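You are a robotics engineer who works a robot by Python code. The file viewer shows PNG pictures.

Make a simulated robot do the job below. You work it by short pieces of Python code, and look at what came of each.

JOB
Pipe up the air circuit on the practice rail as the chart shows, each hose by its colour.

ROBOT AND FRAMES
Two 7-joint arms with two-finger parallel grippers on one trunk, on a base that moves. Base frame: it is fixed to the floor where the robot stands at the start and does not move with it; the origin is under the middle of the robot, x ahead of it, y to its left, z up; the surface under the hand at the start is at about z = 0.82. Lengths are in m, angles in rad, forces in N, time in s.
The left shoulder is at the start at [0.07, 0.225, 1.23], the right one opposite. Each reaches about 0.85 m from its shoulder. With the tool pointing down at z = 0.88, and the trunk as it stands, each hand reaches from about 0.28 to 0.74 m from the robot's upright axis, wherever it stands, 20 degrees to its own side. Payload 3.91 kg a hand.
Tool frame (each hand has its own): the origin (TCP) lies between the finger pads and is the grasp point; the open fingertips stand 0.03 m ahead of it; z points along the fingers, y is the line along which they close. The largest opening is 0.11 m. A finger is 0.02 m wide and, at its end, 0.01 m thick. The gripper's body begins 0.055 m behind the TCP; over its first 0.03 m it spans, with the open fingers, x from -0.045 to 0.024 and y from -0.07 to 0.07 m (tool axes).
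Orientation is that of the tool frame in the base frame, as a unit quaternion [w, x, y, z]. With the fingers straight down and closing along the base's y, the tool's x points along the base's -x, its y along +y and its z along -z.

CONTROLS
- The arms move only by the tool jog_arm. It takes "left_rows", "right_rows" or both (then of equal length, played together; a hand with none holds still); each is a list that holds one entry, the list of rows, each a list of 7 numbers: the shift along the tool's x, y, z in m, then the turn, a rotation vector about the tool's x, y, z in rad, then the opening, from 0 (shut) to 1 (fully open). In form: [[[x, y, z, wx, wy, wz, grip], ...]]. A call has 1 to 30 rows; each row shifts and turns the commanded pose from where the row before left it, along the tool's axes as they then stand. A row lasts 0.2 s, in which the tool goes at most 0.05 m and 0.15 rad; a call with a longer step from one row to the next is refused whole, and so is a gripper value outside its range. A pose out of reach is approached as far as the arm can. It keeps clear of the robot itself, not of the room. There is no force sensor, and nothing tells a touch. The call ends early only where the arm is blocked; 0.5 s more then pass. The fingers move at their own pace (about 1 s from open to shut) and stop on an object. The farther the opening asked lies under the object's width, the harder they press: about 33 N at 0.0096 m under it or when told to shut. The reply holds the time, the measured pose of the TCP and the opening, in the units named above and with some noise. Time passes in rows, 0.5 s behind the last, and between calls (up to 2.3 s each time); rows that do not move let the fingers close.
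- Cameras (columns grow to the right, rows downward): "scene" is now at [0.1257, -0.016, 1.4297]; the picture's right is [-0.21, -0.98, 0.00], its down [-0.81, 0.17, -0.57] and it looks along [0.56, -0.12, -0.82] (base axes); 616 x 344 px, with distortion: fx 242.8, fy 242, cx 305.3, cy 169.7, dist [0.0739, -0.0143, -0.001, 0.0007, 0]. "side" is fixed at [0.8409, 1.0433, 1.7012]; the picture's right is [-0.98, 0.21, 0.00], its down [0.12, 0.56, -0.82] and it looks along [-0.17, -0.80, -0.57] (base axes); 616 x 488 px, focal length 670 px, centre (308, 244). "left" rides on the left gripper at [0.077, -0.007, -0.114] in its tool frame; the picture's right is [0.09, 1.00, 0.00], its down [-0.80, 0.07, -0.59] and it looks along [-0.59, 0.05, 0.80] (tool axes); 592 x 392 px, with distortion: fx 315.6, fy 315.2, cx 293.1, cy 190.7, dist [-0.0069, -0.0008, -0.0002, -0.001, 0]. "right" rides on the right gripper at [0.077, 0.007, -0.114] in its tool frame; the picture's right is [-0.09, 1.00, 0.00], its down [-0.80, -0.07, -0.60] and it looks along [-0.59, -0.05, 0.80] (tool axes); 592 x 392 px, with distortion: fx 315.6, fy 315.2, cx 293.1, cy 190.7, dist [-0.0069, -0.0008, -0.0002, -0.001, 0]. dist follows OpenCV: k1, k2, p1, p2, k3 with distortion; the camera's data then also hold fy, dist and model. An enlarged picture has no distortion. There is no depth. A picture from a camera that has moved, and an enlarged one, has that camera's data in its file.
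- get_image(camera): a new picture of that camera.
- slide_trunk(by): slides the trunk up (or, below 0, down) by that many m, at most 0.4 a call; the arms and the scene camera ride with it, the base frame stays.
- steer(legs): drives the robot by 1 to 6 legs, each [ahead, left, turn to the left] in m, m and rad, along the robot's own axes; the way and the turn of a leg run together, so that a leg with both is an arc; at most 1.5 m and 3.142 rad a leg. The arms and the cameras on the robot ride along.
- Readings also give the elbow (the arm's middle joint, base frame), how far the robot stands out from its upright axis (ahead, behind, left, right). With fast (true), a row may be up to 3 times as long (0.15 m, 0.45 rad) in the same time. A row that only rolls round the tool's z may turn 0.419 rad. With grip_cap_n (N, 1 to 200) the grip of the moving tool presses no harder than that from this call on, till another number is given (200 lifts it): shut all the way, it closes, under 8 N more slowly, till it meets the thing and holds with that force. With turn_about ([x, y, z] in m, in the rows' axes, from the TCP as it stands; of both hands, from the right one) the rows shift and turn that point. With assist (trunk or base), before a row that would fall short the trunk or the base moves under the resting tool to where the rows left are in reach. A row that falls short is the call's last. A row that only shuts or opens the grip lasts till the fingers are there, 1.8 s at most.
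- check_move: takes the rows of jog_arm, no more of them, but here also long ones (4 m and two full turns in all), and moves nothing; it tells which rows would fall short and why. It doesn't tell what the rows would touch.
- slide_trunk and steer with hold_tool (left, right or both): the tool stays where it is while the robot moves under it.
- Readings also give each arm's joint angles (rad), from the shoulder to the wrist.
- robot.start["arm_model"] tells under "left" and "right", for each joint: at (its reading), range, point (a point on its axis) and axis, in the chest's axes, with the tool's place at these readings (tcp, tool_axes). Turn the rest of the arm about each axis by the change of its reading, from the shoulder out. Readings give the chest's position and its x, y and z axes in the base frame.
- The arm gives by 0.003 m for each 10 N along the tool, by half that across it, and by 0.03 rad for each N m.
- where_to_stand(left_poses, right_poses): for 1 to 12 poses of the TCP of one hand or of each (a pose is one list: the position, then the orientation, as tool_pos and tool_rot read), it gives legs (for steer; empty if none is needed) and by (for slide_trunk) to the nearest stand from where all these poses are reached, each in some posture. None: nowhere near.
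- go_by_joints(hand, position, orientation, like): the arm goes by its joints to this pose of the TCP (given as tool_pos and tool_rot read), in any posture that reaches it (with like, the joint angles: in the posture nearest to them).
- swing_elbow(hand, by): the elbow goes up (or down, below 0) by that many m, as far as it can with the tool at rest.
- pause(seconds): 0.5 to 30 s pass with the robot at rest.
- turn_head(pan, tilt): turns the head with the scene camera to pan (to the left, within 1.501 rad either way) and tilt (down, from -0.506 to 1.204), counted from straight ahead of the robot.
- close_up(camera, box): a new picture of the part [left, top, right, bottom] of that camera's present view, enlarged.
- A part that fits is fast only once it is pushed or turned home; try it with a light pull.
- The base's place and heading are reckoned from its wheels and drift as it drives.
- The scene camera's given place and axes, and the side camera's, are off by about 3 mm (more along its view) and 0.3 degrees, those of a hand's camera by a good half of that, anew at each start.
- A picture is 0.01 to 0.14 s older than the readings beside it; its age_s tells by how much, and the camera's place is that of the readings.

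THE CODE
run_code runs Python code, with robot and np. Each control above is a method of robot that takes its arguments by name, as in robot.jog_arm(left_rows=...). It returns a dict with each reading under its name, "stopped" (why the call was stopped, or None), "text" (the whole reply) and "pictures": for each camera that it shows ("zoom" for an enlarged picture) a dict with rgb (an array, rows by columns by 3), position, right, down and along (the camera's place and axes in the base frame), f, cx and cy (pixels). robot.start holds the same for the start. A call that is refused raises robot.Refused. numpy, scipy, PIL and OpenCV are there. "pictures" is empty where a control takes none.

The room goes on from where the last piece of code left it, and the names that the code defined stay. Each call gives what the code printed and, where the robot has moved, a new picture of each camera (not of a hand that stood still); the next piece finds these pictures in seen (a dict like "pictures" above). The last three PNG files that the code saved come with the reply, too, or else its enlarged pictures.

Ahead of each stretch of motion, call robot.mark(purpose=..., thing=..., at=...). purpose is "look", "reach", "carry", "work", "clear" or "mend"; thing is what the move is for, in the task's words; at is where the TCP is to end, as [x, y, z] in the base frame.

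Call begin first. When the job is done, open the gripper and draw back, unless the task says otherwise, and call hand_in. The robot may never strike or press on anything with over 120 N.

Request:
begin()

```text
The code runs in /workdir/runs/start0.
time_s: 0.0
left_tool_pos: [0.4977, 0.1208, 1.169]
left_tool_rot: [-0.001, 0.0, 1.0, 0.001]
left_finger_gap: 0.1098
left_joint angles: [2.372, 0.389, -2.054, 1.569, -1.461, 0.724, 2.608]
left_elbow: [0.2743, 0.3225, 1.4301]
right_tool_pos: [0.4018, -0.2824, 1.1168]
right_tool_rot: [-0.001, 0.0, 1.0, 0.0]
right_finger_gap: 0.1102
right_joint angles: [-0.309, 2.309, 0.548, 2.117, -1.264, 0.646, 2.541]
right_elbow: [0.145, -0.4442, 1.4238]
trunk travel left (down, up): [-0.725, 0.215]
robot x, y, heading: [0.001, -0.0011, -0.002]
stands out: [0.549, 0.265, 0.398, 0.521]
chest position: [0.0055, -0.0005, 1.2294]
chest axes: [[1.0, 0.0, -0.0037], [0.0, 1.0, 0.0008], [0.0037, -0.0008, 1.0]]
head pan, tilt: [-0.208, 0.963]
at 0 s; pictures: scene, right, left, side
```

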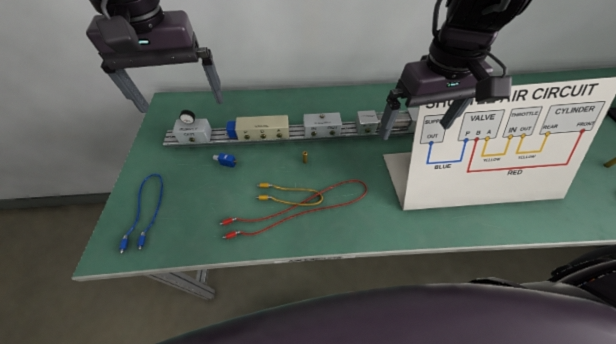

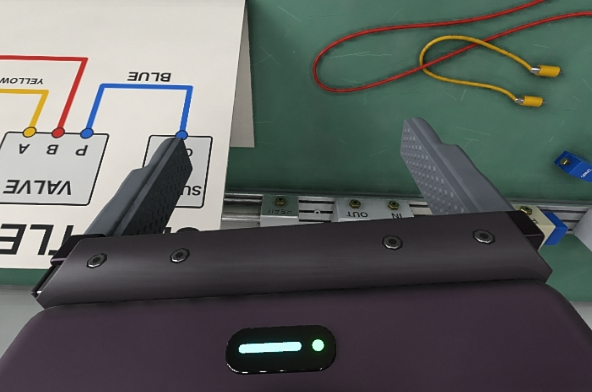

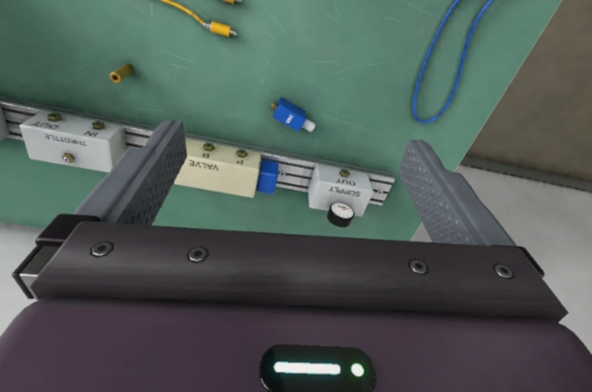

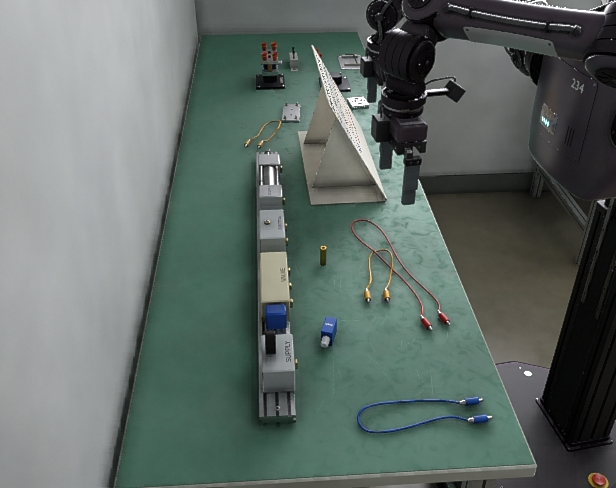

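```python
print(robot.start.keys())
print({k:v for k,v in robot.start.items() if k not in('pictures','text')})
for c,p in robot.start['pictures'].items():
    print(c,{k:(v if k!='rgb' else v.shape) for k,v in p.items()})
r=robot.close_up(camera='scene',box=[400,70,616,220])
r=robot.close_up(camera='scene',box=[150,90,290,170])
r=robot.close_up(camera='scene',box=[290,90,430,170])
print({k:(v if k!='rgb' else v.shape) for k,v in r['pictures']['zoom'].items()})
```

```text
dict_keys(['stopped', 'text', 'time_s', 'left_tool_pos', 'left_tool_rot', 'left_finger_gap', 'left_joint angles', 'left_elbow', 'right_tool_pos', 'right_tool_rot', 'right_finger_gap', 'right_joint angles', 'right_elbow', 'trunk travel left (down, up)', 'robot x, y, heading', 'stands out', 'chest position', 'chest axes', 'head pan, tilt', 'pictures', 'arm_model'])
{'stopped': None, 'time_s': 0.0, 'left_tool_pos': [0.4977, 0.1208, 1.169], 'left_tool_rot': [-0.001, 0.0, 1.0, 0.001], 'left_finger_gap': 0.1098, 'left_joint angles': [2.372, 0.389, -2.054, 1.569, -1.461, 0.724, 2.608], 'left_elbow': [0.2743, 0.3225, 1.4301], 'right_tool_pos': [0.4018, -0.2824, 1.1168], 'right_tool_rot': [-0.001, 0.0, 1.0, 0.0], 'right_finger_gap': 0.1102, 'right_joint angles': [-0.309, 2.309, 0.548, 2.117, -1.264, 0.646, 2.541], 'right_elbow': [0.145, -0.4442, 1.4238], 'trunk travel left (down, up)': [-0.725, 0.215], 'robot x, y, heading': [0.001, -0.0011, -0.002], 'stands out': [0.549, 0.265, 0.398, 0.521], 'chest position': [0.0055, -0.0005, 1.2294], 'chest axes': [[1.0, 0.0, -0.0037], [0.0, 1.0, 0.0008], [0.0037, -0.0008, 1.0]], 'head pan, tilt': [-0.208, 0.963], 'arm_model': {'left': {'at': [2.37155, 0.38956, -2.05355, 1.56888, -1.46136, 0.72414, 2.60752], 'range': [[-1.15192, 2.96706], [-0.40143, 2.56563], [-2.56563, 2.56563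], [0.03491, 2.51327], [-1.46608, 1.46608], [-2.00713, 2.00713], [-3.00197, 3.00197]], 'point': [[0.0654, 0.156, 0.0003], [0.0654, 0.226, 0.0003], [0.1232, 0.2602, 0.0602], [0.2692, 0.3237, 0.1985], [0.4442, 0.098, 0.1897], [0.4873, 0.1233, 0.1338], [0.4877, 0.1232, 0.0788]], 'axis': [[0.0, -1.0, 0.0008], [-0.7205, 0.0006, 0.6935], [-0.6415, -0.3803, -0.6662], [0.5158, 0.4288, -0.7416], [-0.6405, -0.3819, -0.6663], [-0.5092, 0.8607, -0.0038], [-0.0064, 0.0006, 1.0]], 'slides': [False, False, False, False, False, False, False], 'tcp': [0.4885, 0.1231, -0.0562], 'tool_axes': [[-1.0, -0.0001, -0.0064], [-0.0001, 1.0, -0.0006], [0.0064, -0.0006, -1.0]]}, 'right': {'at': [-0.30823, 2.30855, 0.54734, 2.11656, -1.26362, 0.6456, 2.54172], 'range': [[-1.15192, 2.96706], [-0.40143, 2.56563], [-2.56563, 2.56563], [0.03491, 2.51327], [-1.46608, 1.46608], [-2.00713, 2.00713], [-3.00197, 3.00197]], 'point': [[0.0654, -0.154, 0.0006], [0.0654, -0.224, 0.0006], [0.0836, -0.2906, 0.0584], [0.1445, -0.4388, 0.1955], [0.3544, -0.2532, 0.1397], [0.392, -0.2788, 0.0801], [0.3923, -0.2789, 0.0251]], 'axis': [[0.0, -1.0, 0.0008], [-0.954, 0.0002, 0.2998], [0.2016, -0.7394, 0.6423], [-0.3071, 0.575, 0.7583], [0.6552, -0.4502, 0.6067], [0.5651, 0.825, 0.002], [0.0064, -0.0019, -1.0]], 'slides': [False, False, False, False, False, False, False], 'tcp': [0.3932, -0.2791, -0.1099], 'tool_axes': [[-1.0, 0.0006, -0.0064], [0.0007, 1.0, -0.0019], [0.0064, -0.0019, -1.0]]}}}
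scene {'position': array([ 0.1257, -0.016 ,  1.4297]), 'right': array([-0.2061, -0.9785,  0.    ]), 'down': array([-0.8055,  0.1697, -0.5677]), 'along': array([ 0.5555, -0.117 , -0.8232]), 'f': 242.8, 'cx': 305.3, 'cy': 169.7, 'fy': 242.0, 'dist': array([ 0.0739, -0.0143, -0.001 ,  0.0007,  0.    ]), 'model': 'radial', 'age_s': 0.107, 'rgb': (344, 616, 3)}
right {'position': array([ 0.3242, -0.2753,  1.2324]), 'right': array([ 8.850e-02,  9.961e-01, -7.000e-04]), 'down': array([ 0.8008, -0.0708,  0.5948]), 'along': array([ 0.5924, -0.0532, -0.8039]), 'f': 315.6, 'cx': 293.1, 'cy': 190.7, 'fy': 315.2, 'dist': array([-0.0069, -0.0008, -0.0002, -0.001 ,  0.    ]), 'model': 'radial', 'age_s': 0.108, 'rgb': (392, 592, 3)}
left {'position': array([0.419 , 0.1141, 1.2851]), 'right': array([-0.0897,  0.996 ,  0.0014]), 'down': array([0.8014, 0.0713, 0.5938]), 'along': array([ 0.5914,  0.0543, -0.8046]), 'f': 315.6, 'cx': 293.1, 'cy': 190.7, 'fy': 315.2, 'dist': array([-0.0069, -0.0008, -0.0002, -0.001 ,  0.    ]), 'model': 'radial', 'age_s': 0.115, 'rgb': (392, 592, 3)}
side {'position': array([0.8409, 1.0433, 1.7012]), 'right': array([-0.9786,  0.2056,  0.    ]), 'down': array([ 0.118 ,  0.5616, -0.8189]), 'along': array([-0.1684, -0.8014, -0.5739]), 'f': 670.4, 'cx': 308.0, 'cy': 244.0, 'age_s': 0.099, 'rgb': (488, 616, 3)}
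{'position': array([ 0.1257, -0.016 ,  1.4297]), 'right': array([-0.2061, -0.9785,  0.    ]), 'down': array([-0.8055,  0.1697, -0.5677]), 'along': array([ 0.5555, -0.117 , -0.8232]), 'f': 1056.7, 'cx': 74.8, 'cy': 344.7, 'age_s': 0.107, 'rgb': (346, 616, 3)}
at 0 s; pictures: 002_zoom.png, 003_zoom.png, 004_zoom.png
```

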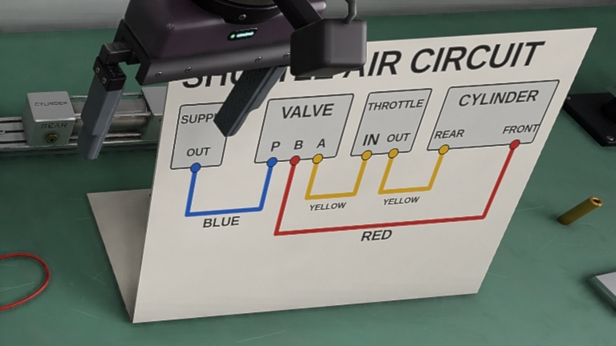

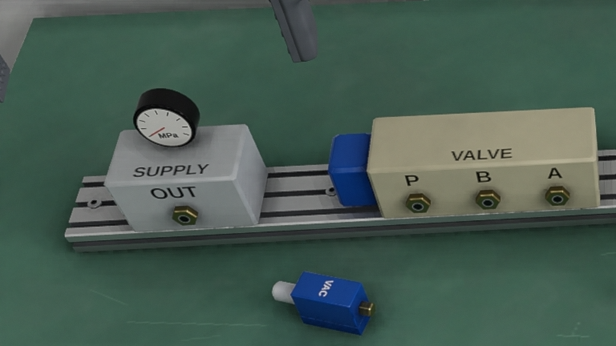

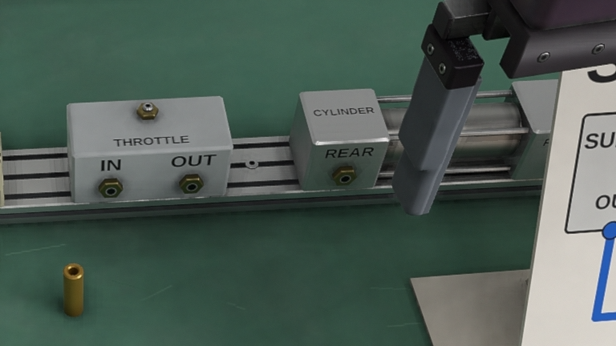

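```python
r=robot.close_up(camera='side',box=[220,30,400,210])
r=robot.close_up(camera='side',box=[230,140,350,300])
r=robot.close_up(camera='side',box=[330,200,500,350])
```

```text
at 0 s; pictures: 005_zoom.png, 006_zoom.png, 007_zoom.png
```

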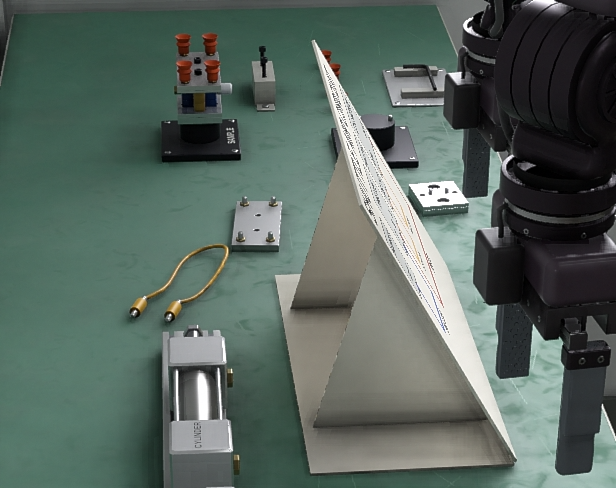

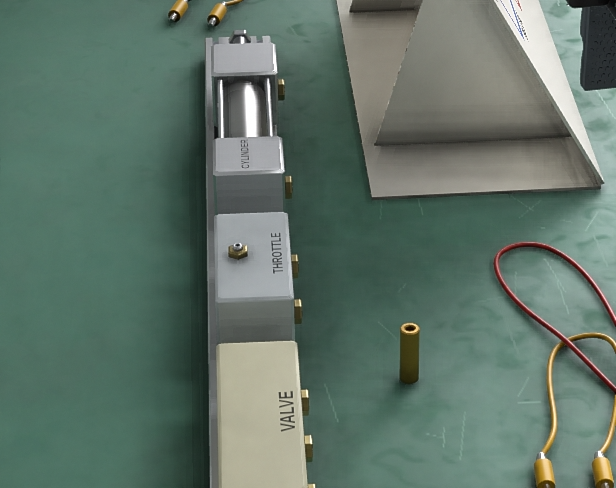

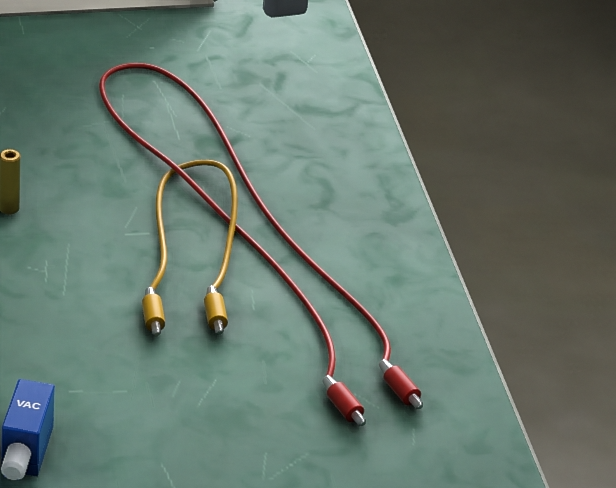

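```python
r=robot.close_up(camera='scene',box=[100,165,200,265])
r=robot.close_up(camera='scene',box=[210,170,330,250])
r=robot.close_up(camera='side',box=[440,370,520,440])
```

```text
at 0 s; pictures: 008_zoom.png, 009_zoom.png, 010_zoom.png
```

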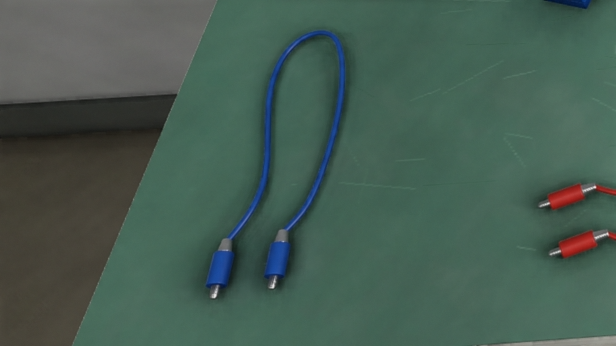

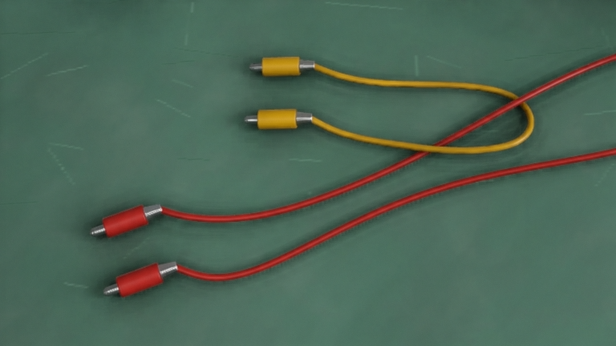

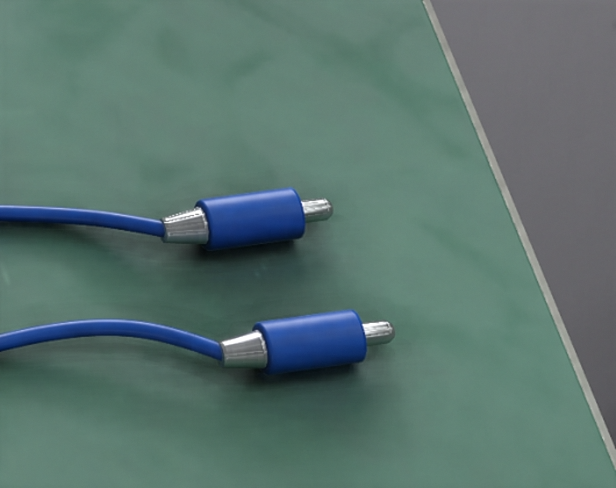

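```python
import cv2
from PIL import Image
from scipy.spatial.transform import Rotation as R
np.set_printoptions(precision=4,suppress=True,linewidth=160)
def ray(p,u,v):
    f=p['f'];fy=p.get('fy',f)
    if 'dist' in p and p['dist'] is not None:
        K=np.array([[f,0,p['cx']],[0,fy,p['cy']],[0,0,1.]])
        x,y=cv2.undistortPoints(np.array([[[u,v]]],float),K,np.array(p['dist'],float))[0,0]
    else:
        x,y=(u-p['cx'])/f,(v-p['cy'])/fy
    d=np.array(p['along'])+x*np.array(p['right'])+y*np.array(p['down'])
    return np.array(p['position'],float),d/np.linalg.norm(d)
def proj(p,X):
    d=np.array(X,float)-np.array(p['position'])
    x,y,z=d@np.array(p['right']),d@np.array(p['down']),d@np.array(p['along'])
    x/=z;y/=z
    if 'dist' in p and p['dist'] is not None:
        k1,k2,p1,p2,k3=p['dist'];r2=x*x+y*y;g=1+k1*r2+k2*r2*r2+k3*r2**3
        x,y=x*g+2*p1*x*y+p2*(r2+2*x*x),y*g+p1*(r2+2*y*y)+2*p2*x*y
    return np.array([p['cx']+p['f']*x,p['cy']+p.get('fy',p['f'])*y])
def onz(p,u,v,z):
    o,d=ray(p,u,v);return o+d*(z-o[2])/d[2]
def tri(*obs):
    A=np.zeros((3,3));b=np.zeros(3);rs=[ray(*o) for o in obs]
    for o,d in rs:
        M=np.eye(3)-np.outer(d,d);A+=M;b+=M@o
    X=np.linalg.solve(A,b)
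    return X,np.array([np.linalg.norm(np.cross(X-o,d)) for o,d in rs])
def zoom(cam,box):
    return robot.close_up(camera=cam,box=[int(round(b)) for b in box])['pictures']['zoom']
S0=robot.start['pictures']
z1=zoom('side',[360,235,410,285])
z2=zoom('scene',[280,178,340,218])
z3=zoom('right',[400,10,570,120])
```

```text
at 0 s; pictures: 011_zoom.png, 012_zoom.png, 013_zoom.png
```

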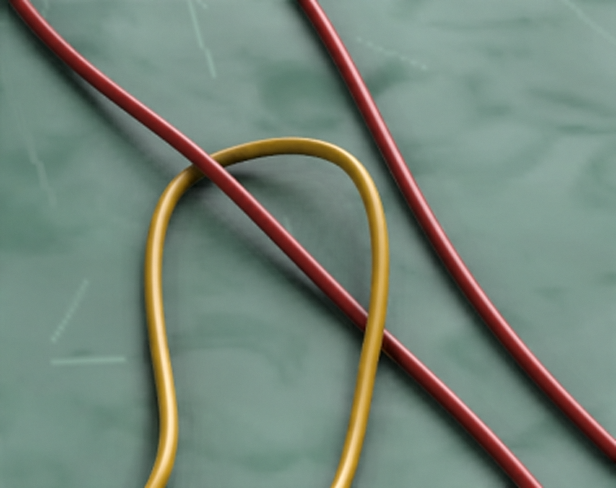

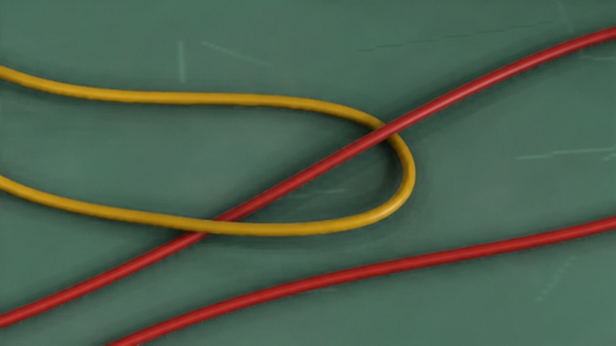

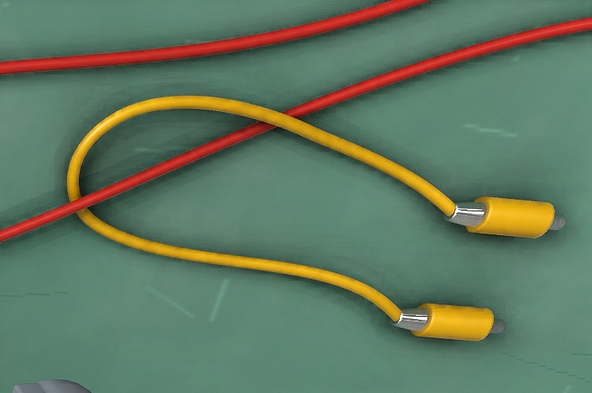

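```python
za=zoom('scene',[165,110,225,150])
zb=zoom('scene',[230,110,295,148])
zc=zoom('scene',[298,108,388,146])
```

```text
at 0 s; pictures: 014_zoom.png, 015_zoom.png, 016_zoom.png
```

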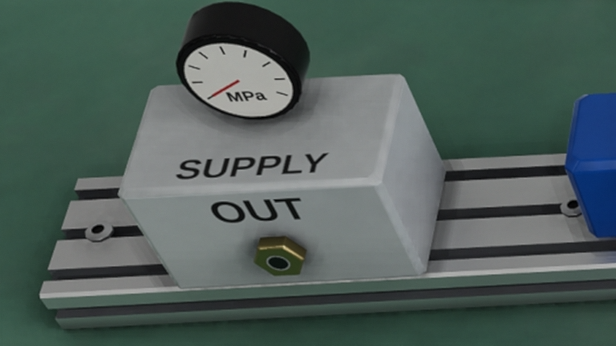

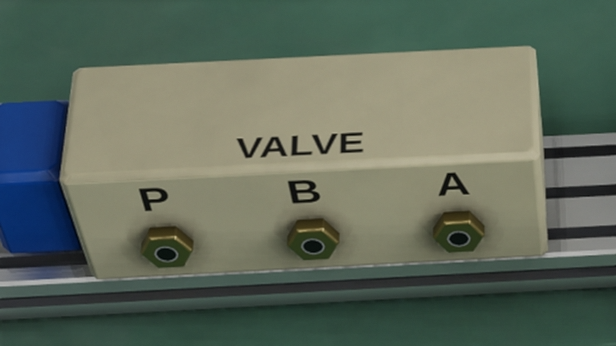

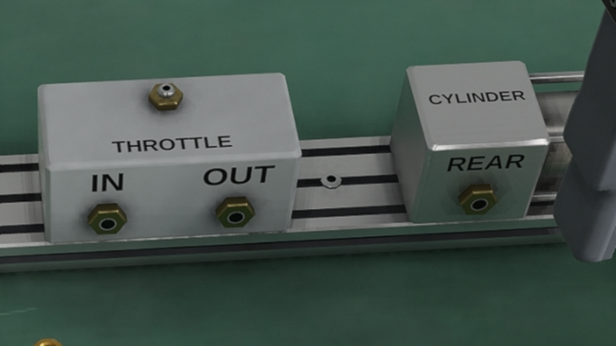

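```python
zd=zoom('side',[245,325,345,405])
ze=zoom('side',[245,240,345,320])
zf=zoom('side',[240,160,340,240])
```

```text
at 0 s; pictures: 017_zoom.png, 018_zoom.png, 019_zoom.png
```

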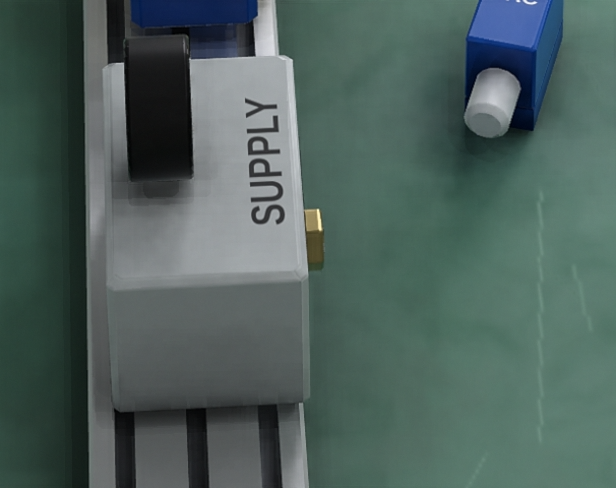

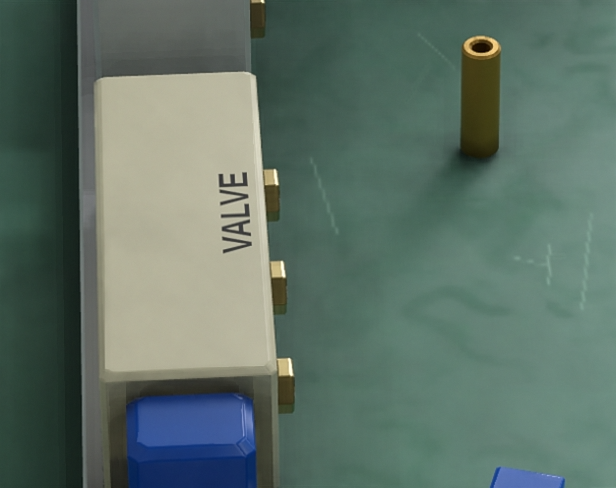

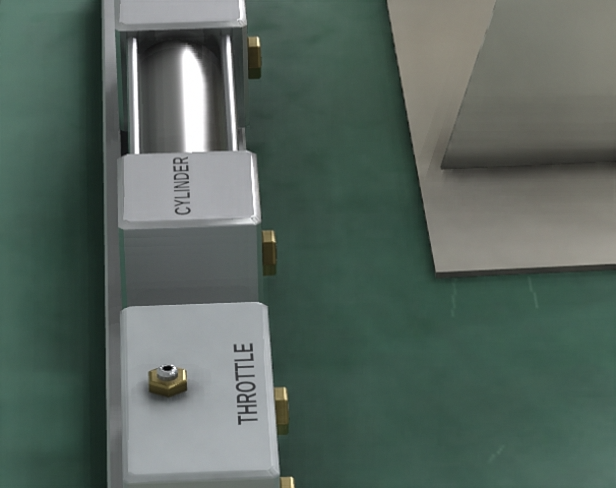

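```python
zg=zoom('left',[180,120,400,240])
zh=zoom('left',[10,50,170,180])
zi=zoom('right',[150,170,430,250])
```

```text
at 0 s; pictures: 020_zoom.png, 021_zoom.png, 022_zoom.png
```

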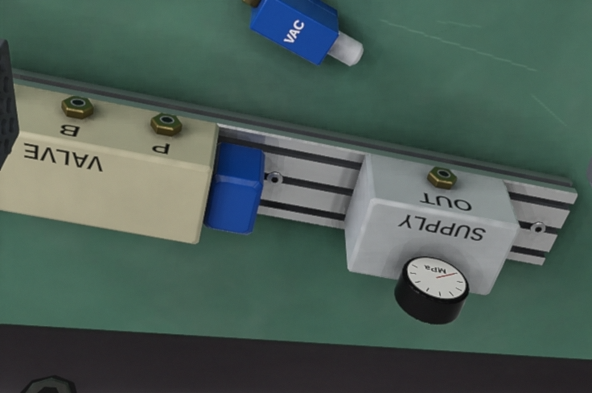

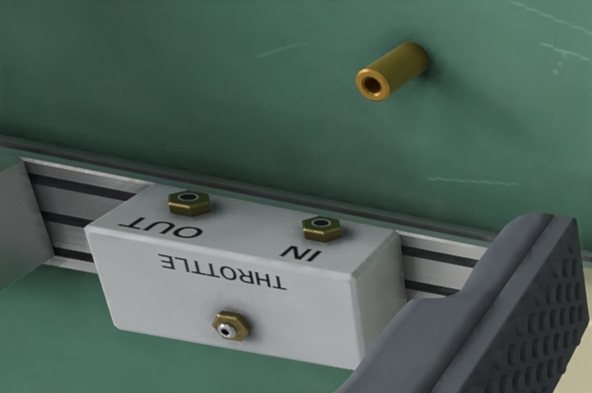

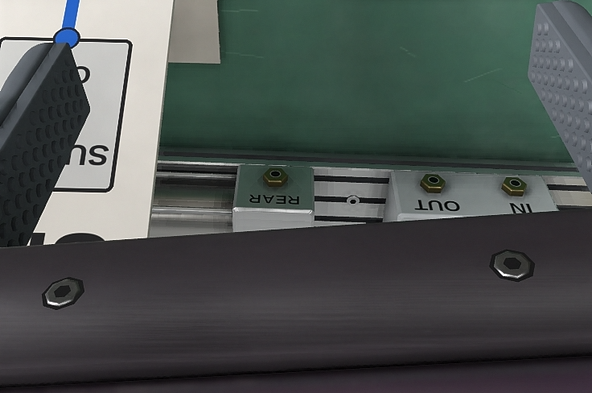

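```python
obs={
'SUP':[(za,278.5,263),(zd,324,240),(zg,443,172.5)],
'P':[(zb,166.5,254),(ze,294,386),(zg,167.5,120)],
'B':[(zb,313,246.5),(ze,286.5,288),(zg,79,102)],
'A':[(zb,458,239),(ze,279.5,196)],
'IN':[(zc,107,224.5),(ze,265.5,13),(zh,321.5,222.5),(zi,514,183)],
'OUT':[(zc,235.5,217.5),(zf,288.5,411),(zh,188.5,197),(zi,433,179.5)],
'REAR':[(zc,479.5,204.5),(zf,277,253),(zi,275,174)],
}
PT={}
for k,o in obs.items():
    X,e=tri(*o);PT[k]=X;print(k,X,e*1000)
print('FRONT',onz(zf,261,58,PT['REAR'][2]), onz(zf,277,253,PT['REAR'][2]))
print('standoff top',tri((ze,481,47),(zh,373,84)))
print('throttle screw',tri((zc,166,89),(zf,167.5,368),(zh,225,331)))
print('rail bolts',tri((za,98,230),(zg,538,228)),tri((za,571,206),(zg,275,178)),tri((zc,331,180),(zi,353,201)))
```

```text
SUP [0.6868 0.2212 0.8596] [1.7802 0.4312 1.3823]
P [0.6648 0.0575 0.8596] [1.726  0.7906 1.0661]
B [0.6578 0.0078 0.8594] [1.7999 0.7959 1.1155]
A [ 0.651  -0.0423  0.8594] [1.2852 1.2852]
IN [ 0.6364 -0.1499  0.8594] [0.9129 1.5532 0.3942 0.9704]
OUT [ 0.6282 -0.2084  0.8596] [1.0411 1.6389 0.1848 0.4384]
REAR [ 0.6124 -0.3204  0.86  ] [1.3208 2.041  0.8373]
FRONT [ 0.5901 -0.4752  0.86  ] [ 0.6117 -0.3171  0.86  ]
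standoff top (array([ 0.5654, -0.1067,  0.8631]), array([0.0001, 0.0001]))
throttle screw (array([ 0.6758, -0.1849,  0.8997]), array([0.0011, 0.0013, 0.0004]))
rail bolts (array([0.7284, 0.2915, 0.8498]), array([0.0014, 0.0014])) (array([0.7094, 0.1217, 0.8442]), array([0.0012, 0.0012])) (array([ 0.6575, -0.2661,  0.8437]), array([0., 0.]))
at 0 s; pictures: none, as the robot has not moved
```

```python
y1=zoom('side',[355,275,405,315])
y2=zoom('scene',[250,178,290,206])
y3=zoom('right',[500,55,570,115])
```

```text
at 0 s; pictures: 023_zoom.png, 024_zoom.png, 025_zoom.png
```

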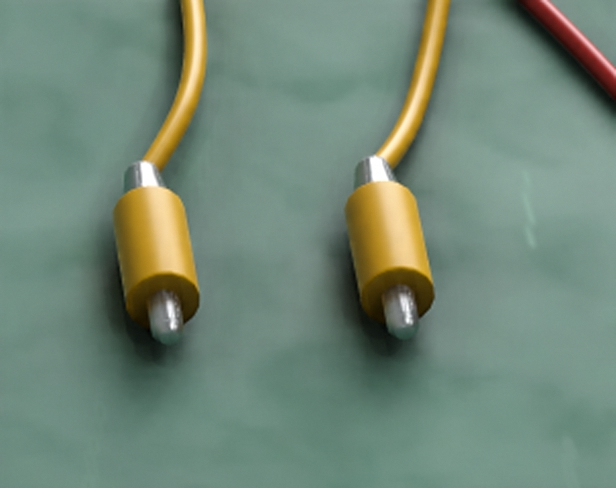

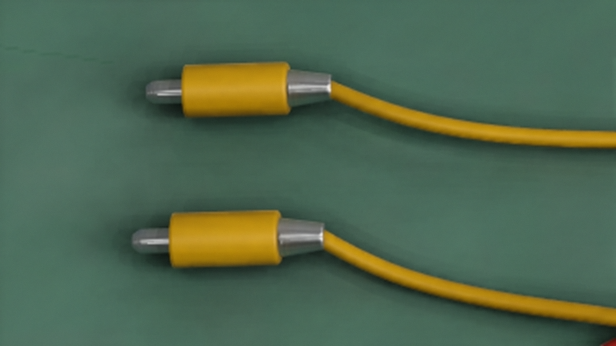

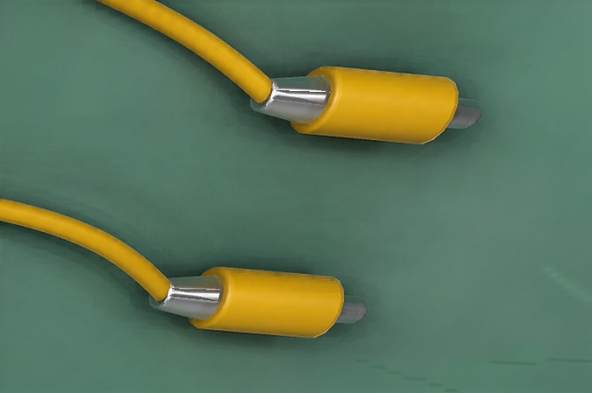

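```python
r1=zoom('side',[410,300,460,340])
r2=zoom('scene',[210,212,255,244])
b2=zoom('scene',[110,226,160,258])
```

```text
at 0 s; pictures: 026_zoom.png, 027_zoom.png, 028_zoom.png
```

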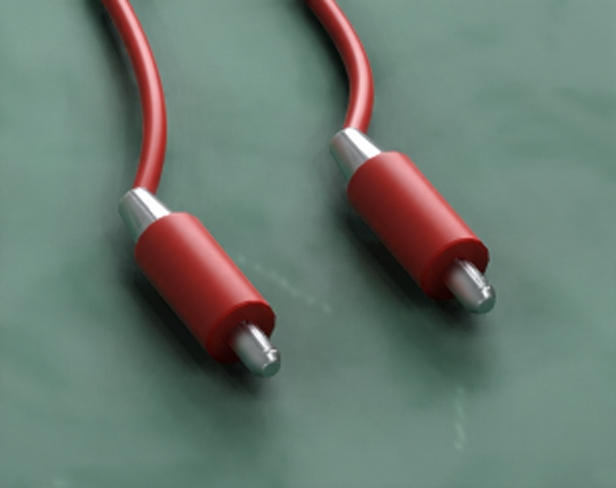

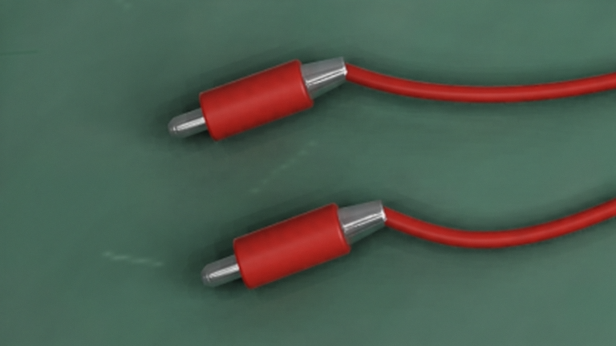

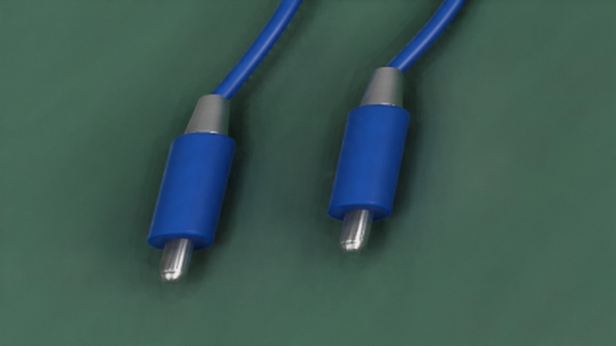

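```python
b1=zoom('side',[440,370,520,440])
yy=zoom('side',[232,108,302,168])
ch1=zoom('side',[280,30,400,215])
ch2=zoom('scene',[370,60,616,230])
Image.fromarray(yy['rgb']).save('a.png');Image.fromarray(ch1['rgb']).save('b.png');Image.fromarray(ch2['rgb']).save('c.png')
```

```text
at 0 s; pictures: a.png, b.png, c.png
```

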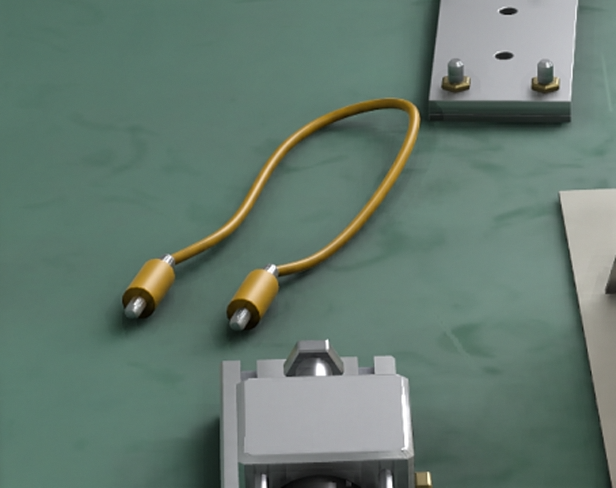

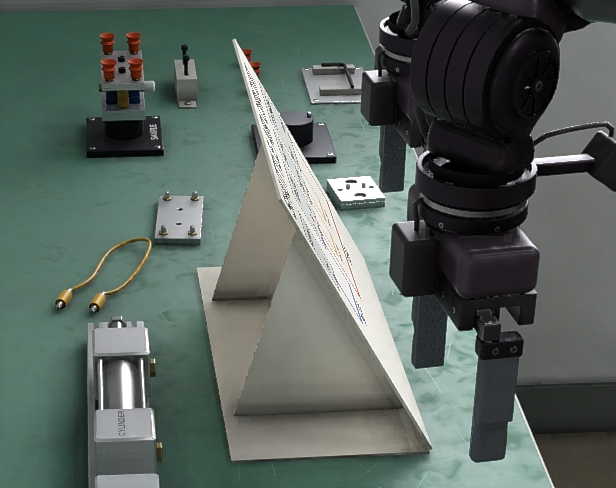

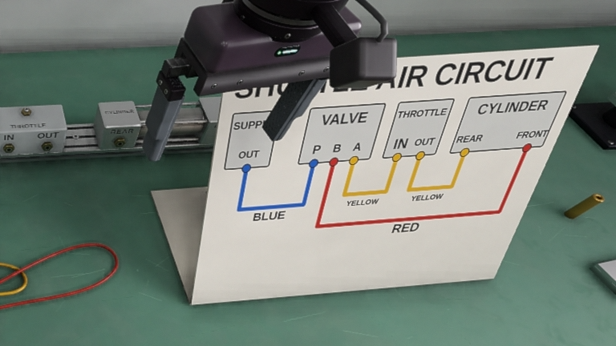

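```python
print('Yfar tip',tri((y1,168,330),(y2,146,92),(y3,367,311)))
print('Yfar tail',tri((y1,141,168),(y2,331,87),(y3,160,296)))
print('Ynear tip',tri((y1,403,326),(y2,132,241),(y3,482,113)))
print('Ynear tail',tri((y1,371,163),(y2,325,237),(y3,262,96)))
print('R1 tip',tri((r1,268,365),(r2,168,128)),'tail',tri((r1,133,199),(r2,345,69)))
print('R2 tip',tri((r1,484,301),(r2,202,276)),'tail',tri((r1,345,140),(r2,384,213)))
print('B left tip',tri((b1,394,331),(b2,170,278)),'tail',tri((b1,222,353),(b2,212,99)))
print('B right tip',tri((b1,332,208),(b2,350,248)),'tail',tri((b1,164,229),(b2,390,71)))
zc_=0.828
for n,pts in dict(far=[(146,92),(182,91),(290,88),(331,87)],near=[(132,241),(170,240),(280,238),(325,237)]).items():
    P_=[onz(y2,*q,zc_) for q in pts];print(n,[np.linalg.norm(P_[i+1]-P_[i]) for i in range(3)])
print('dia',np.linalg.norm(onz(y2,225,211,zc_)-onz(y2,225,267,zc_)), 56/y2['f']*np.dot(onz(y2,225,240,zc_)-y2['position'],y2['along']), 25/y2['f']*np.dot(onz(y2,225,240,zc_)-y2['position'],y2['along']))
print('Y2 plugs',[onz(yy,*q,zc_) for q in [(131,312),(170,260),(237,324),(273,270)]])
def plen(p,pts,z=0.822):
    P_=np.array([onz(p,*q,z) for q in pts]);return np.linalg.norm(np.diff(P_,axis=0),axis=1).sum(),P_
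print('Y2',plen(yy,[(170,260),(205,246),(240,218),(262,178),(290,142),(340,113),(390,101),(410,106),(416,122),(402,160),(375,202),(340,242),(310,262),(273,270)]))
print('chart top L',tri((ch1,279,196),(ch2,222,88)),'top R',tri((ch1,234,39),(ch2,599,45)))
print('chart bottom L',tri((ch1,431,451),(ch2,192,304)),'base back L',tri((ch1,231,460),(ch2,151,191)))
print('base back R',onz(ch1,197,268,0.822),'front R',onz(ch2,495,279,0.822))
print('plate',onz(yy,429,120,0.82),onz(yy,570,122,0.82))
```

```text
Yfar tip (array([0.507 , 0.0467, 0.8266]), array([0.0008, 0.0005, 0.0004]))
Yfar tail (array([0.4998, 0.004 , 0.8261]), array([0.0011, 0.0003, 0.0008]))
Ynear tip (array([0.4683, 0.0536, 0.8264]), array([0.0006, 0.0006, 0.0002]))
Ynear tail (array([0.4608, 0.0106, 0.8259]), array([0.0009, 0.0004, 0.0006]))
R1 tip (array([0.4109, 0.1515, 0.8261]), array([0.0005, 0.0005])) tail (array([0.4179, 0.109 , 0.8255]), array([0.0004, 0.0004]))
R2 tip (array([0.372 , 0.1442, 0.826 ]), array([0.0007, 0.0007])) tail (array([0.379 , 0.1018, 0.8252]), array([0.0006, 0.0006]))
B left tip (array([0.3884, 0.3749, 0.8258]), array([0.001, 0.001])) tail (array([0.4309, 0.3731, 0.826 ]), array([0.0006, 0.0006]))
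B right tip (array([0.3871, 0.3361, 0.826 ]), array([0.0011, 0.0011])) tail (array([0.4295, 0.3337, 0.8256]), array([0.0008, 0.0008]))
far [np.float64(0.008367696960606427), np.float64(0.025125195751092195), np.float64(0.009548752240269265)]
near [np.float64(0.008553433904737952), np.float64(0.024794707514904608), np.float64(0.010146779881012886)]
dia 0.014309360671454068 0.012642281808455573 0.005643875807346237
Y2 plugs [array([ 0.6604, -0.69  ,  0.828 ]), array([ 0.6414, -0.7279,  0.828 ]), array([ 0.6252, -0.6731,  0.828 ]), array([ 0.6065, -0.7124,  0.828 ])]
Y2 (np.float64(0.32386718103204476), array([[ 0.64  , -0.74  ,  0.822 ],
       [ 0.6261, -0.7487,  0.822 ],
       [ 0.6103, -0.7689,  0.822 ],
       [ 0.5973, -0.8007,  0.822 ],
       [ 0.5824, -0.8293,  0.822 ],
       [ 0.5598, -0.8508,  0.822 ],
       [ 0.5395, -0.8575,  0.822 ],
       [ 0.5328, -0.8515,  0.822 ],
       [ 0.533 , -0.837 ,  0.822 ],
       [ 0.5439, -0.8052,  0.822 ],
       [ 0.5597, -0.772 ,  0.822 ],
       [ 0.5776, -0.7419,  0.822 ],
       [ 0.5908, -0.7281,  0.822 ],
       [ 0.6049, -0.7244,  0.822 ]]))
chart top L (array([ 0.4945, -0.3503,  1.0756]), array([0.0094, 0.0094])) top R (array([ 0.4504, -0.7644,  1.0857]), array([0.0023, 0.0023]))
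chart bottom L (array([ 0.3511, -0.3331,  0.8213]), array([0.0026, 0.0026])) base back L (array([ 0.5413, -0.3529,  0.8226]), array([0.0014, 0.0014]))
base back R [ 0.4916 -0.7664  0.822 ] front R [ 0.3024 -0.7562  0.822 ]
plate [ 0.5272 -0.842   0.82  ] [ 0.4751 -0.8292  0.82  ]
at 0 s; pictures: none, as the robot has not moved
```

```python
g1=zoom('side',[430,280,616,488])
g2=zoom('side',[350,20,490,220])
g3=zoom('scene',[60,230,330,344])
```

```text
at 0 s; pictures: 033_zoom.png, 034_zoom.png, 035_zoom.png
```

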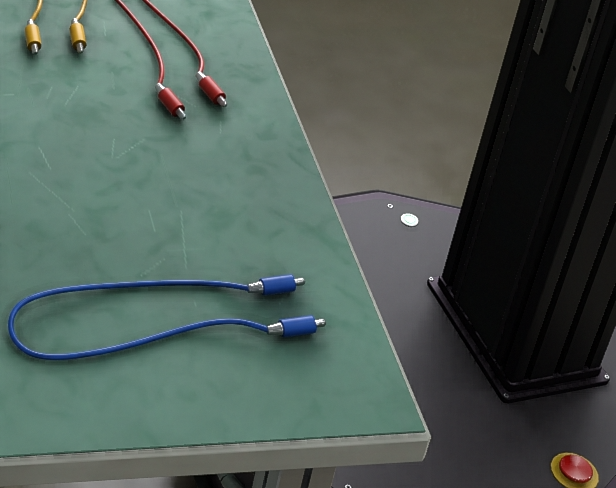

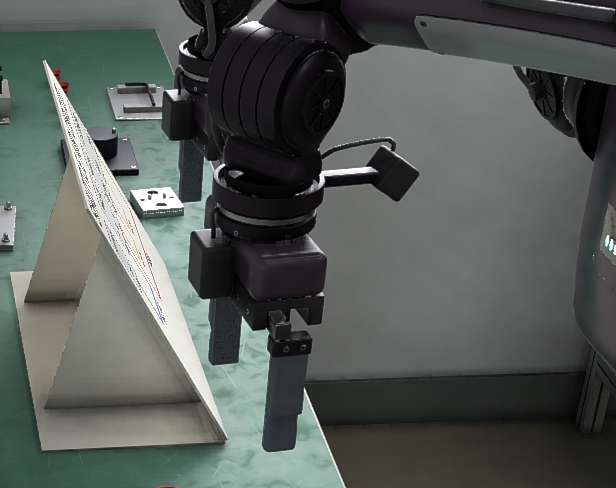

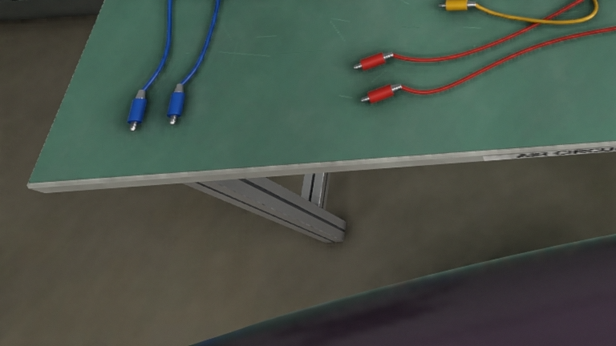

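```python
Pp=np.array([PT[k] for k in ['SUP','P','B','A','IN','OUT','REAR']])
c=Pp.mean(0);w=np.linalg.svd(Pp[:,:2]-c[:2])[2][0];w=w*np.sign(w[1])
V=np.array([w[0],w[1],0]);U=np.array([w[1],-w[0],0]);Z=np.array([0,0,1.])
YAW=np.arctan2(U[1],U[0]);print('yaw',np.degrees(YAW))
def uvz(X):X=np.array(X);return np.array([X@U,X@V,X[2]])
def xyz(u,v,z):return u*U+v*V+z*Z
for k in PT:print(k,uvz(PT[k]))
def projN(p,X):
    d=X-np.array(p['position'])
    x,y,z=d@np.array(p['right']),d@np.array(p['down']),d@np.array(p['along'])
    x=x/z;y=y/z
    if 'dist' in p and p['dist'] is not None:
        k1,k2,p1,p2,k3=p['dist'];r2=x*x+y*y;g=1+k1*r2+k2*r2*r2+k3*r2**3
        x,y=x*g+2*p1*x*y+p2*(r2+2*x*x),y*g+p1*(r2+2*y*y)+2*p2*x*y
    return p['cx']+p['f']*x,p['cy']+p.get('fy',p['f'])*y
def topview(p,u0,u1,v0,v1,z=0.823,s=1200,name='top.png',grid=0.05):
    us=u1-np.arange(int((u1-u0)*s))/s;vs=v1-np.arange(int((v1-v0)*s))/s
    X=us[:,None,None]*U+vs[None,:,None]*V+z*Z
    a,b=projN(p,X)
    im=cv2.remap(np.ascontiguousarray(p['rgb']),a.astype(np.float32),b.astype(np.float32),cv2.INTER_CUBIC)
    ov=im.copy()
    for u in np.arange(np.ceil(u0/grid)*grid,u1,grid):
        y=int((u1-u)*s);cv2.line(ov,(0,y),(im.shape[1],y),(255,255,255),1);cv2.putText(im,'%.2f'%u,(2,y-2),0,0.4,(255,255,0),1);cv2.putText(ov,'%.2f'%u,(2,y-2),0,0.4,(255,255,0),1)
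    for v in np.arange(np.ceil(v0/grid)*grid,v1,grid):
        x=int((v1-v)*s);cv2.line(ov,(x,0),(x,im.shape[0]),(255,255,255),1);cv2.putText(im,'%.2f'%v,(x+2,12),0,0.4,(255,255,0),1);cv2.putText(ov,'%.2f'%v,(x+2,12),0,0.4,(255,255,0),1)
    im=cv2.addWeighted(im,0.75,ov,0.25,0)
    Image.fromarray(im).save(name);return im
sA=zoom('scene',[60,90,430,300])
topview(sA,0.25,0.8,-0.35,0.55,name='top1.png')
topview(S0['side'],0.2,0.9,-0.95,0.55,s=800,name='top2.png',grid=0.1)
```

```text
yaw -7.815457213638963
SUP [0.6504 0.3125 0.8596]
P [0.6508 0.1473 0.8596]
B [0.6507 0.0972 0.8594]
A [0.6507 0.0466 0.8594]
IN [ 0.6509 -0.062   0.8594]
OUT [ 0.6507 -0.121   0.8596]
REAR [ 0.6503 -0.2341  0.86  ]
at 0 s; pictures: top1.png, top2.png
```

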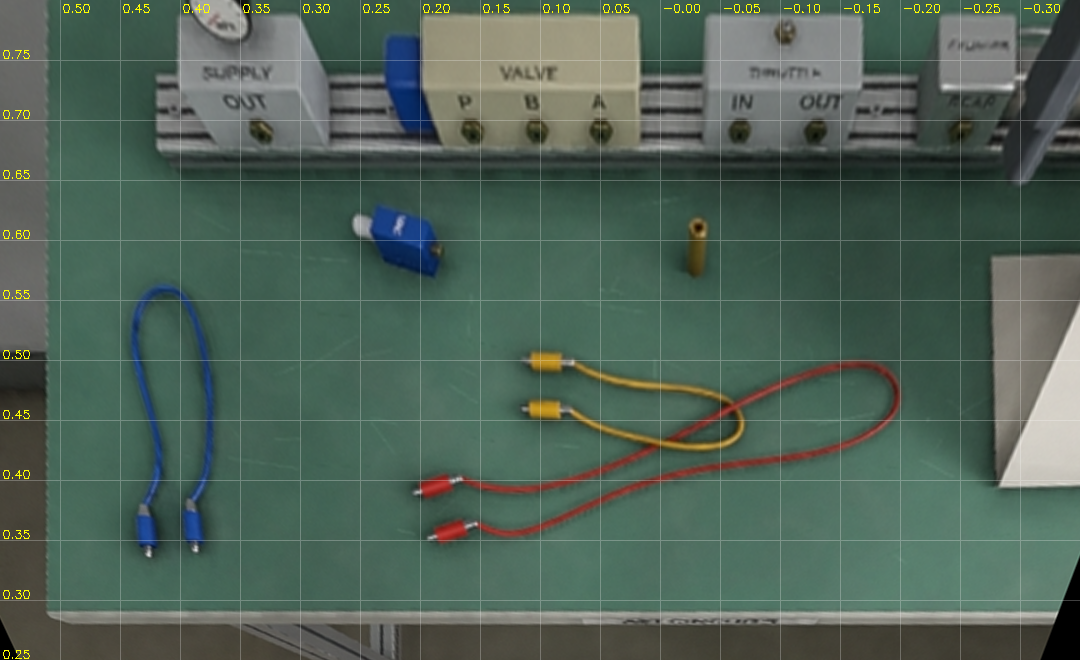

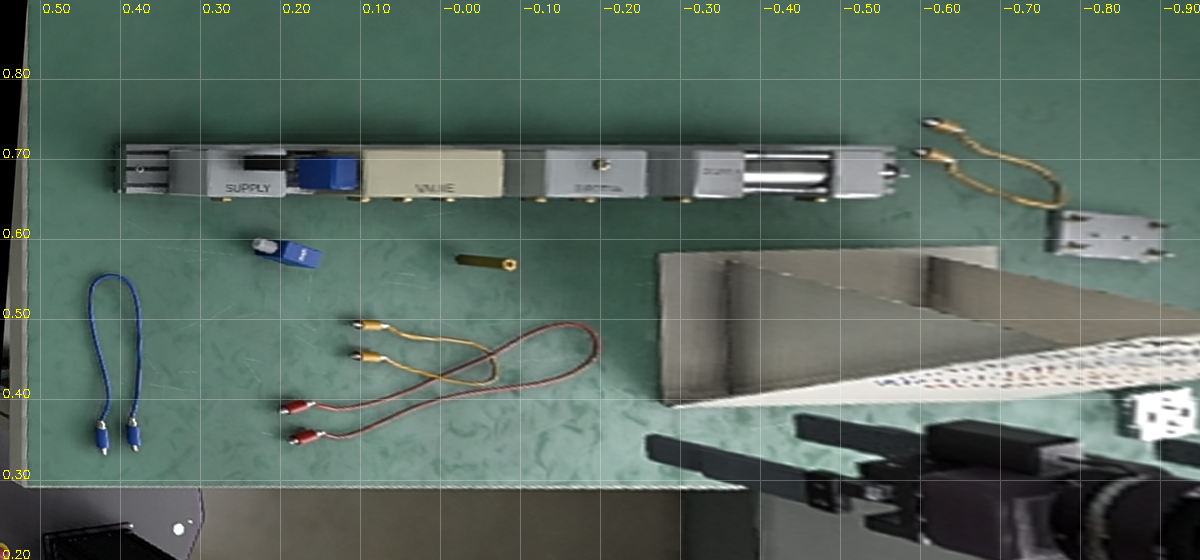

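```python
def onv(p,a,b,v):
    o,d=ray(p,a,b);return uvz(o+d*(v-o@V)/(d@V))
def onu(p,a,b,u):
    o,d=ray(p,a,b);return uvz(o+d*(u-o@U)/(d@U))
print('base corners',uvz(onz(ch1,231,460,0.822)),uvz(onz(ch1,431,451,0.822)),uvz(onz(ch1,197,268,0.822)))
print('top L',onv(ch1,279,196,-0.279),'top R',uvz(tri((ch1,234,39),(ch2,599,45))[0]))
print('gusset foot',uvz(onz(ch1,235,414,0.823)),uvz(onz(ch1,213,299,0.823)))
print('gusset apex',onv(ch1,297,232,-0.36))
print('FRONT',uvz(onz(zf,261,58,0.86)),uvz(onz(zf,277,253,0.86)))
print('cyl top', uvz(tri((zc,432,149),(zf,259,224))[0]),uvz(tri((zc,547,141),(zf,254,153))[0]))
print('supply top',uvz(tri((za,122,197),(zd,306,279))[0]), 'gauge',onv(zd,190,178,0.33),onv(zd,190,100,0.3125))
print('gauge centre',uvz(tri((za,240,81),(zg,438,275))[0]))
print('valve top',uvz(tri((zb,62,181),(ze,275,372))[0]))
AM=robot.start['arm_model']
def fk(hand,q):
    m=AM[hand];Rm=np.eye(3);t=np.zeros(3);pts=[];axs=[]
    for i in range(7):
        p=np.array(m['point'][i]);a=np.array(m['axis'][i]);a=a/np.linalg.norm(a)
        pts.append(Rm@p+t);axs.append(Rm@a)
        Ri=R.from_rotvec(a*(q[i]-m['at'][i])).as_matrix()
        t=t+Rm@(p-Ri@p);Rm=Rm@Ri
    return Rm@np.array(m['tcp'])+t,Rm@np.array(m['tool_axes']).T,np.array(pts),np.array(axs)
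CH=np.array(robot.start['chest position']);CA=np.array(robot.start['chest axes']).T
for h in ['left','right']:
    p,Rm,pts,axs=fk(h,robot.start[h+'_joint angles']);print(h,CH+CA@p,robot.start[h+'_tool_pos']);print((CA@pts.T).T+CH)
w1=zoom('side',[350,0,616,210])
w2=zoom('scene',[380,0,560,150])
w3=zoom('scene',[60,0,240,130])
```

```text
base corners [ 0.5834 -0.2748  0.822 ] [ 0.392  -0.2776  0.822 ] [ 0.5912 -0.6924  0.822 ]
top L [ 0.5422 -0.279   1.0851] top R [ 0.5501 -0.6961  1.0857]
gusset foot [ 0.5732 -0.3589  0.823 ] [ 0.5783 -0.611   0.823 ]
gusset apex [ 0.5163 -0.36    1.0141]
FRONT [ 0.6492 -0.3905  0.86  ] [ 0.6492 -0.231   0.86  ]
cyl top [ 0.6576 -0.2079  0.8892] [ 0.6574 -0.2599  0.8907]
supply top [0.6582 0.3558 0.8893] gauge [0.6878 0.33   0.9032] [0.6869 0.3125 0.9159]
gauge centre [0.683  0.3112 0.917 ]
valve top [0.658  0.1758 0.89  ]
left [0.4938 0.1226 1.1715] [0.4977, 0.1208, 1.169]
[[0.0709 0.1555 1.2296]
 [0.0709 0.2255 1.2296]
 [0.1289 0.2596 1.2894]
 [0.2754 0.3229 1.4273]
 [0.4503 0.0972 1.4175]
 [0.4932 0.1225 1.3615]
 [0.4935 0.1225 1.3065]]
right [ 0.3981 -0.2793  1.1177] [0.4018, -0.2824, 1.1168]
[[ 0.0709 -0.1545  1.2296]
 [ 0.0709 -0.2245  1.2296]
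 [ 0.0894 -0.2911  1.2873]
 [ 0.1509 -0.4394  1.4241]
 [ 0.3604 -0.2535  1.3674]
 [ 0.3977 -0.2791  1.3077]
 [ 0.3978 -0.2792  1.2527]]
at 0 s; pictures: 037_zoom.png, 038_zoom.png, 039_zoom.png
```

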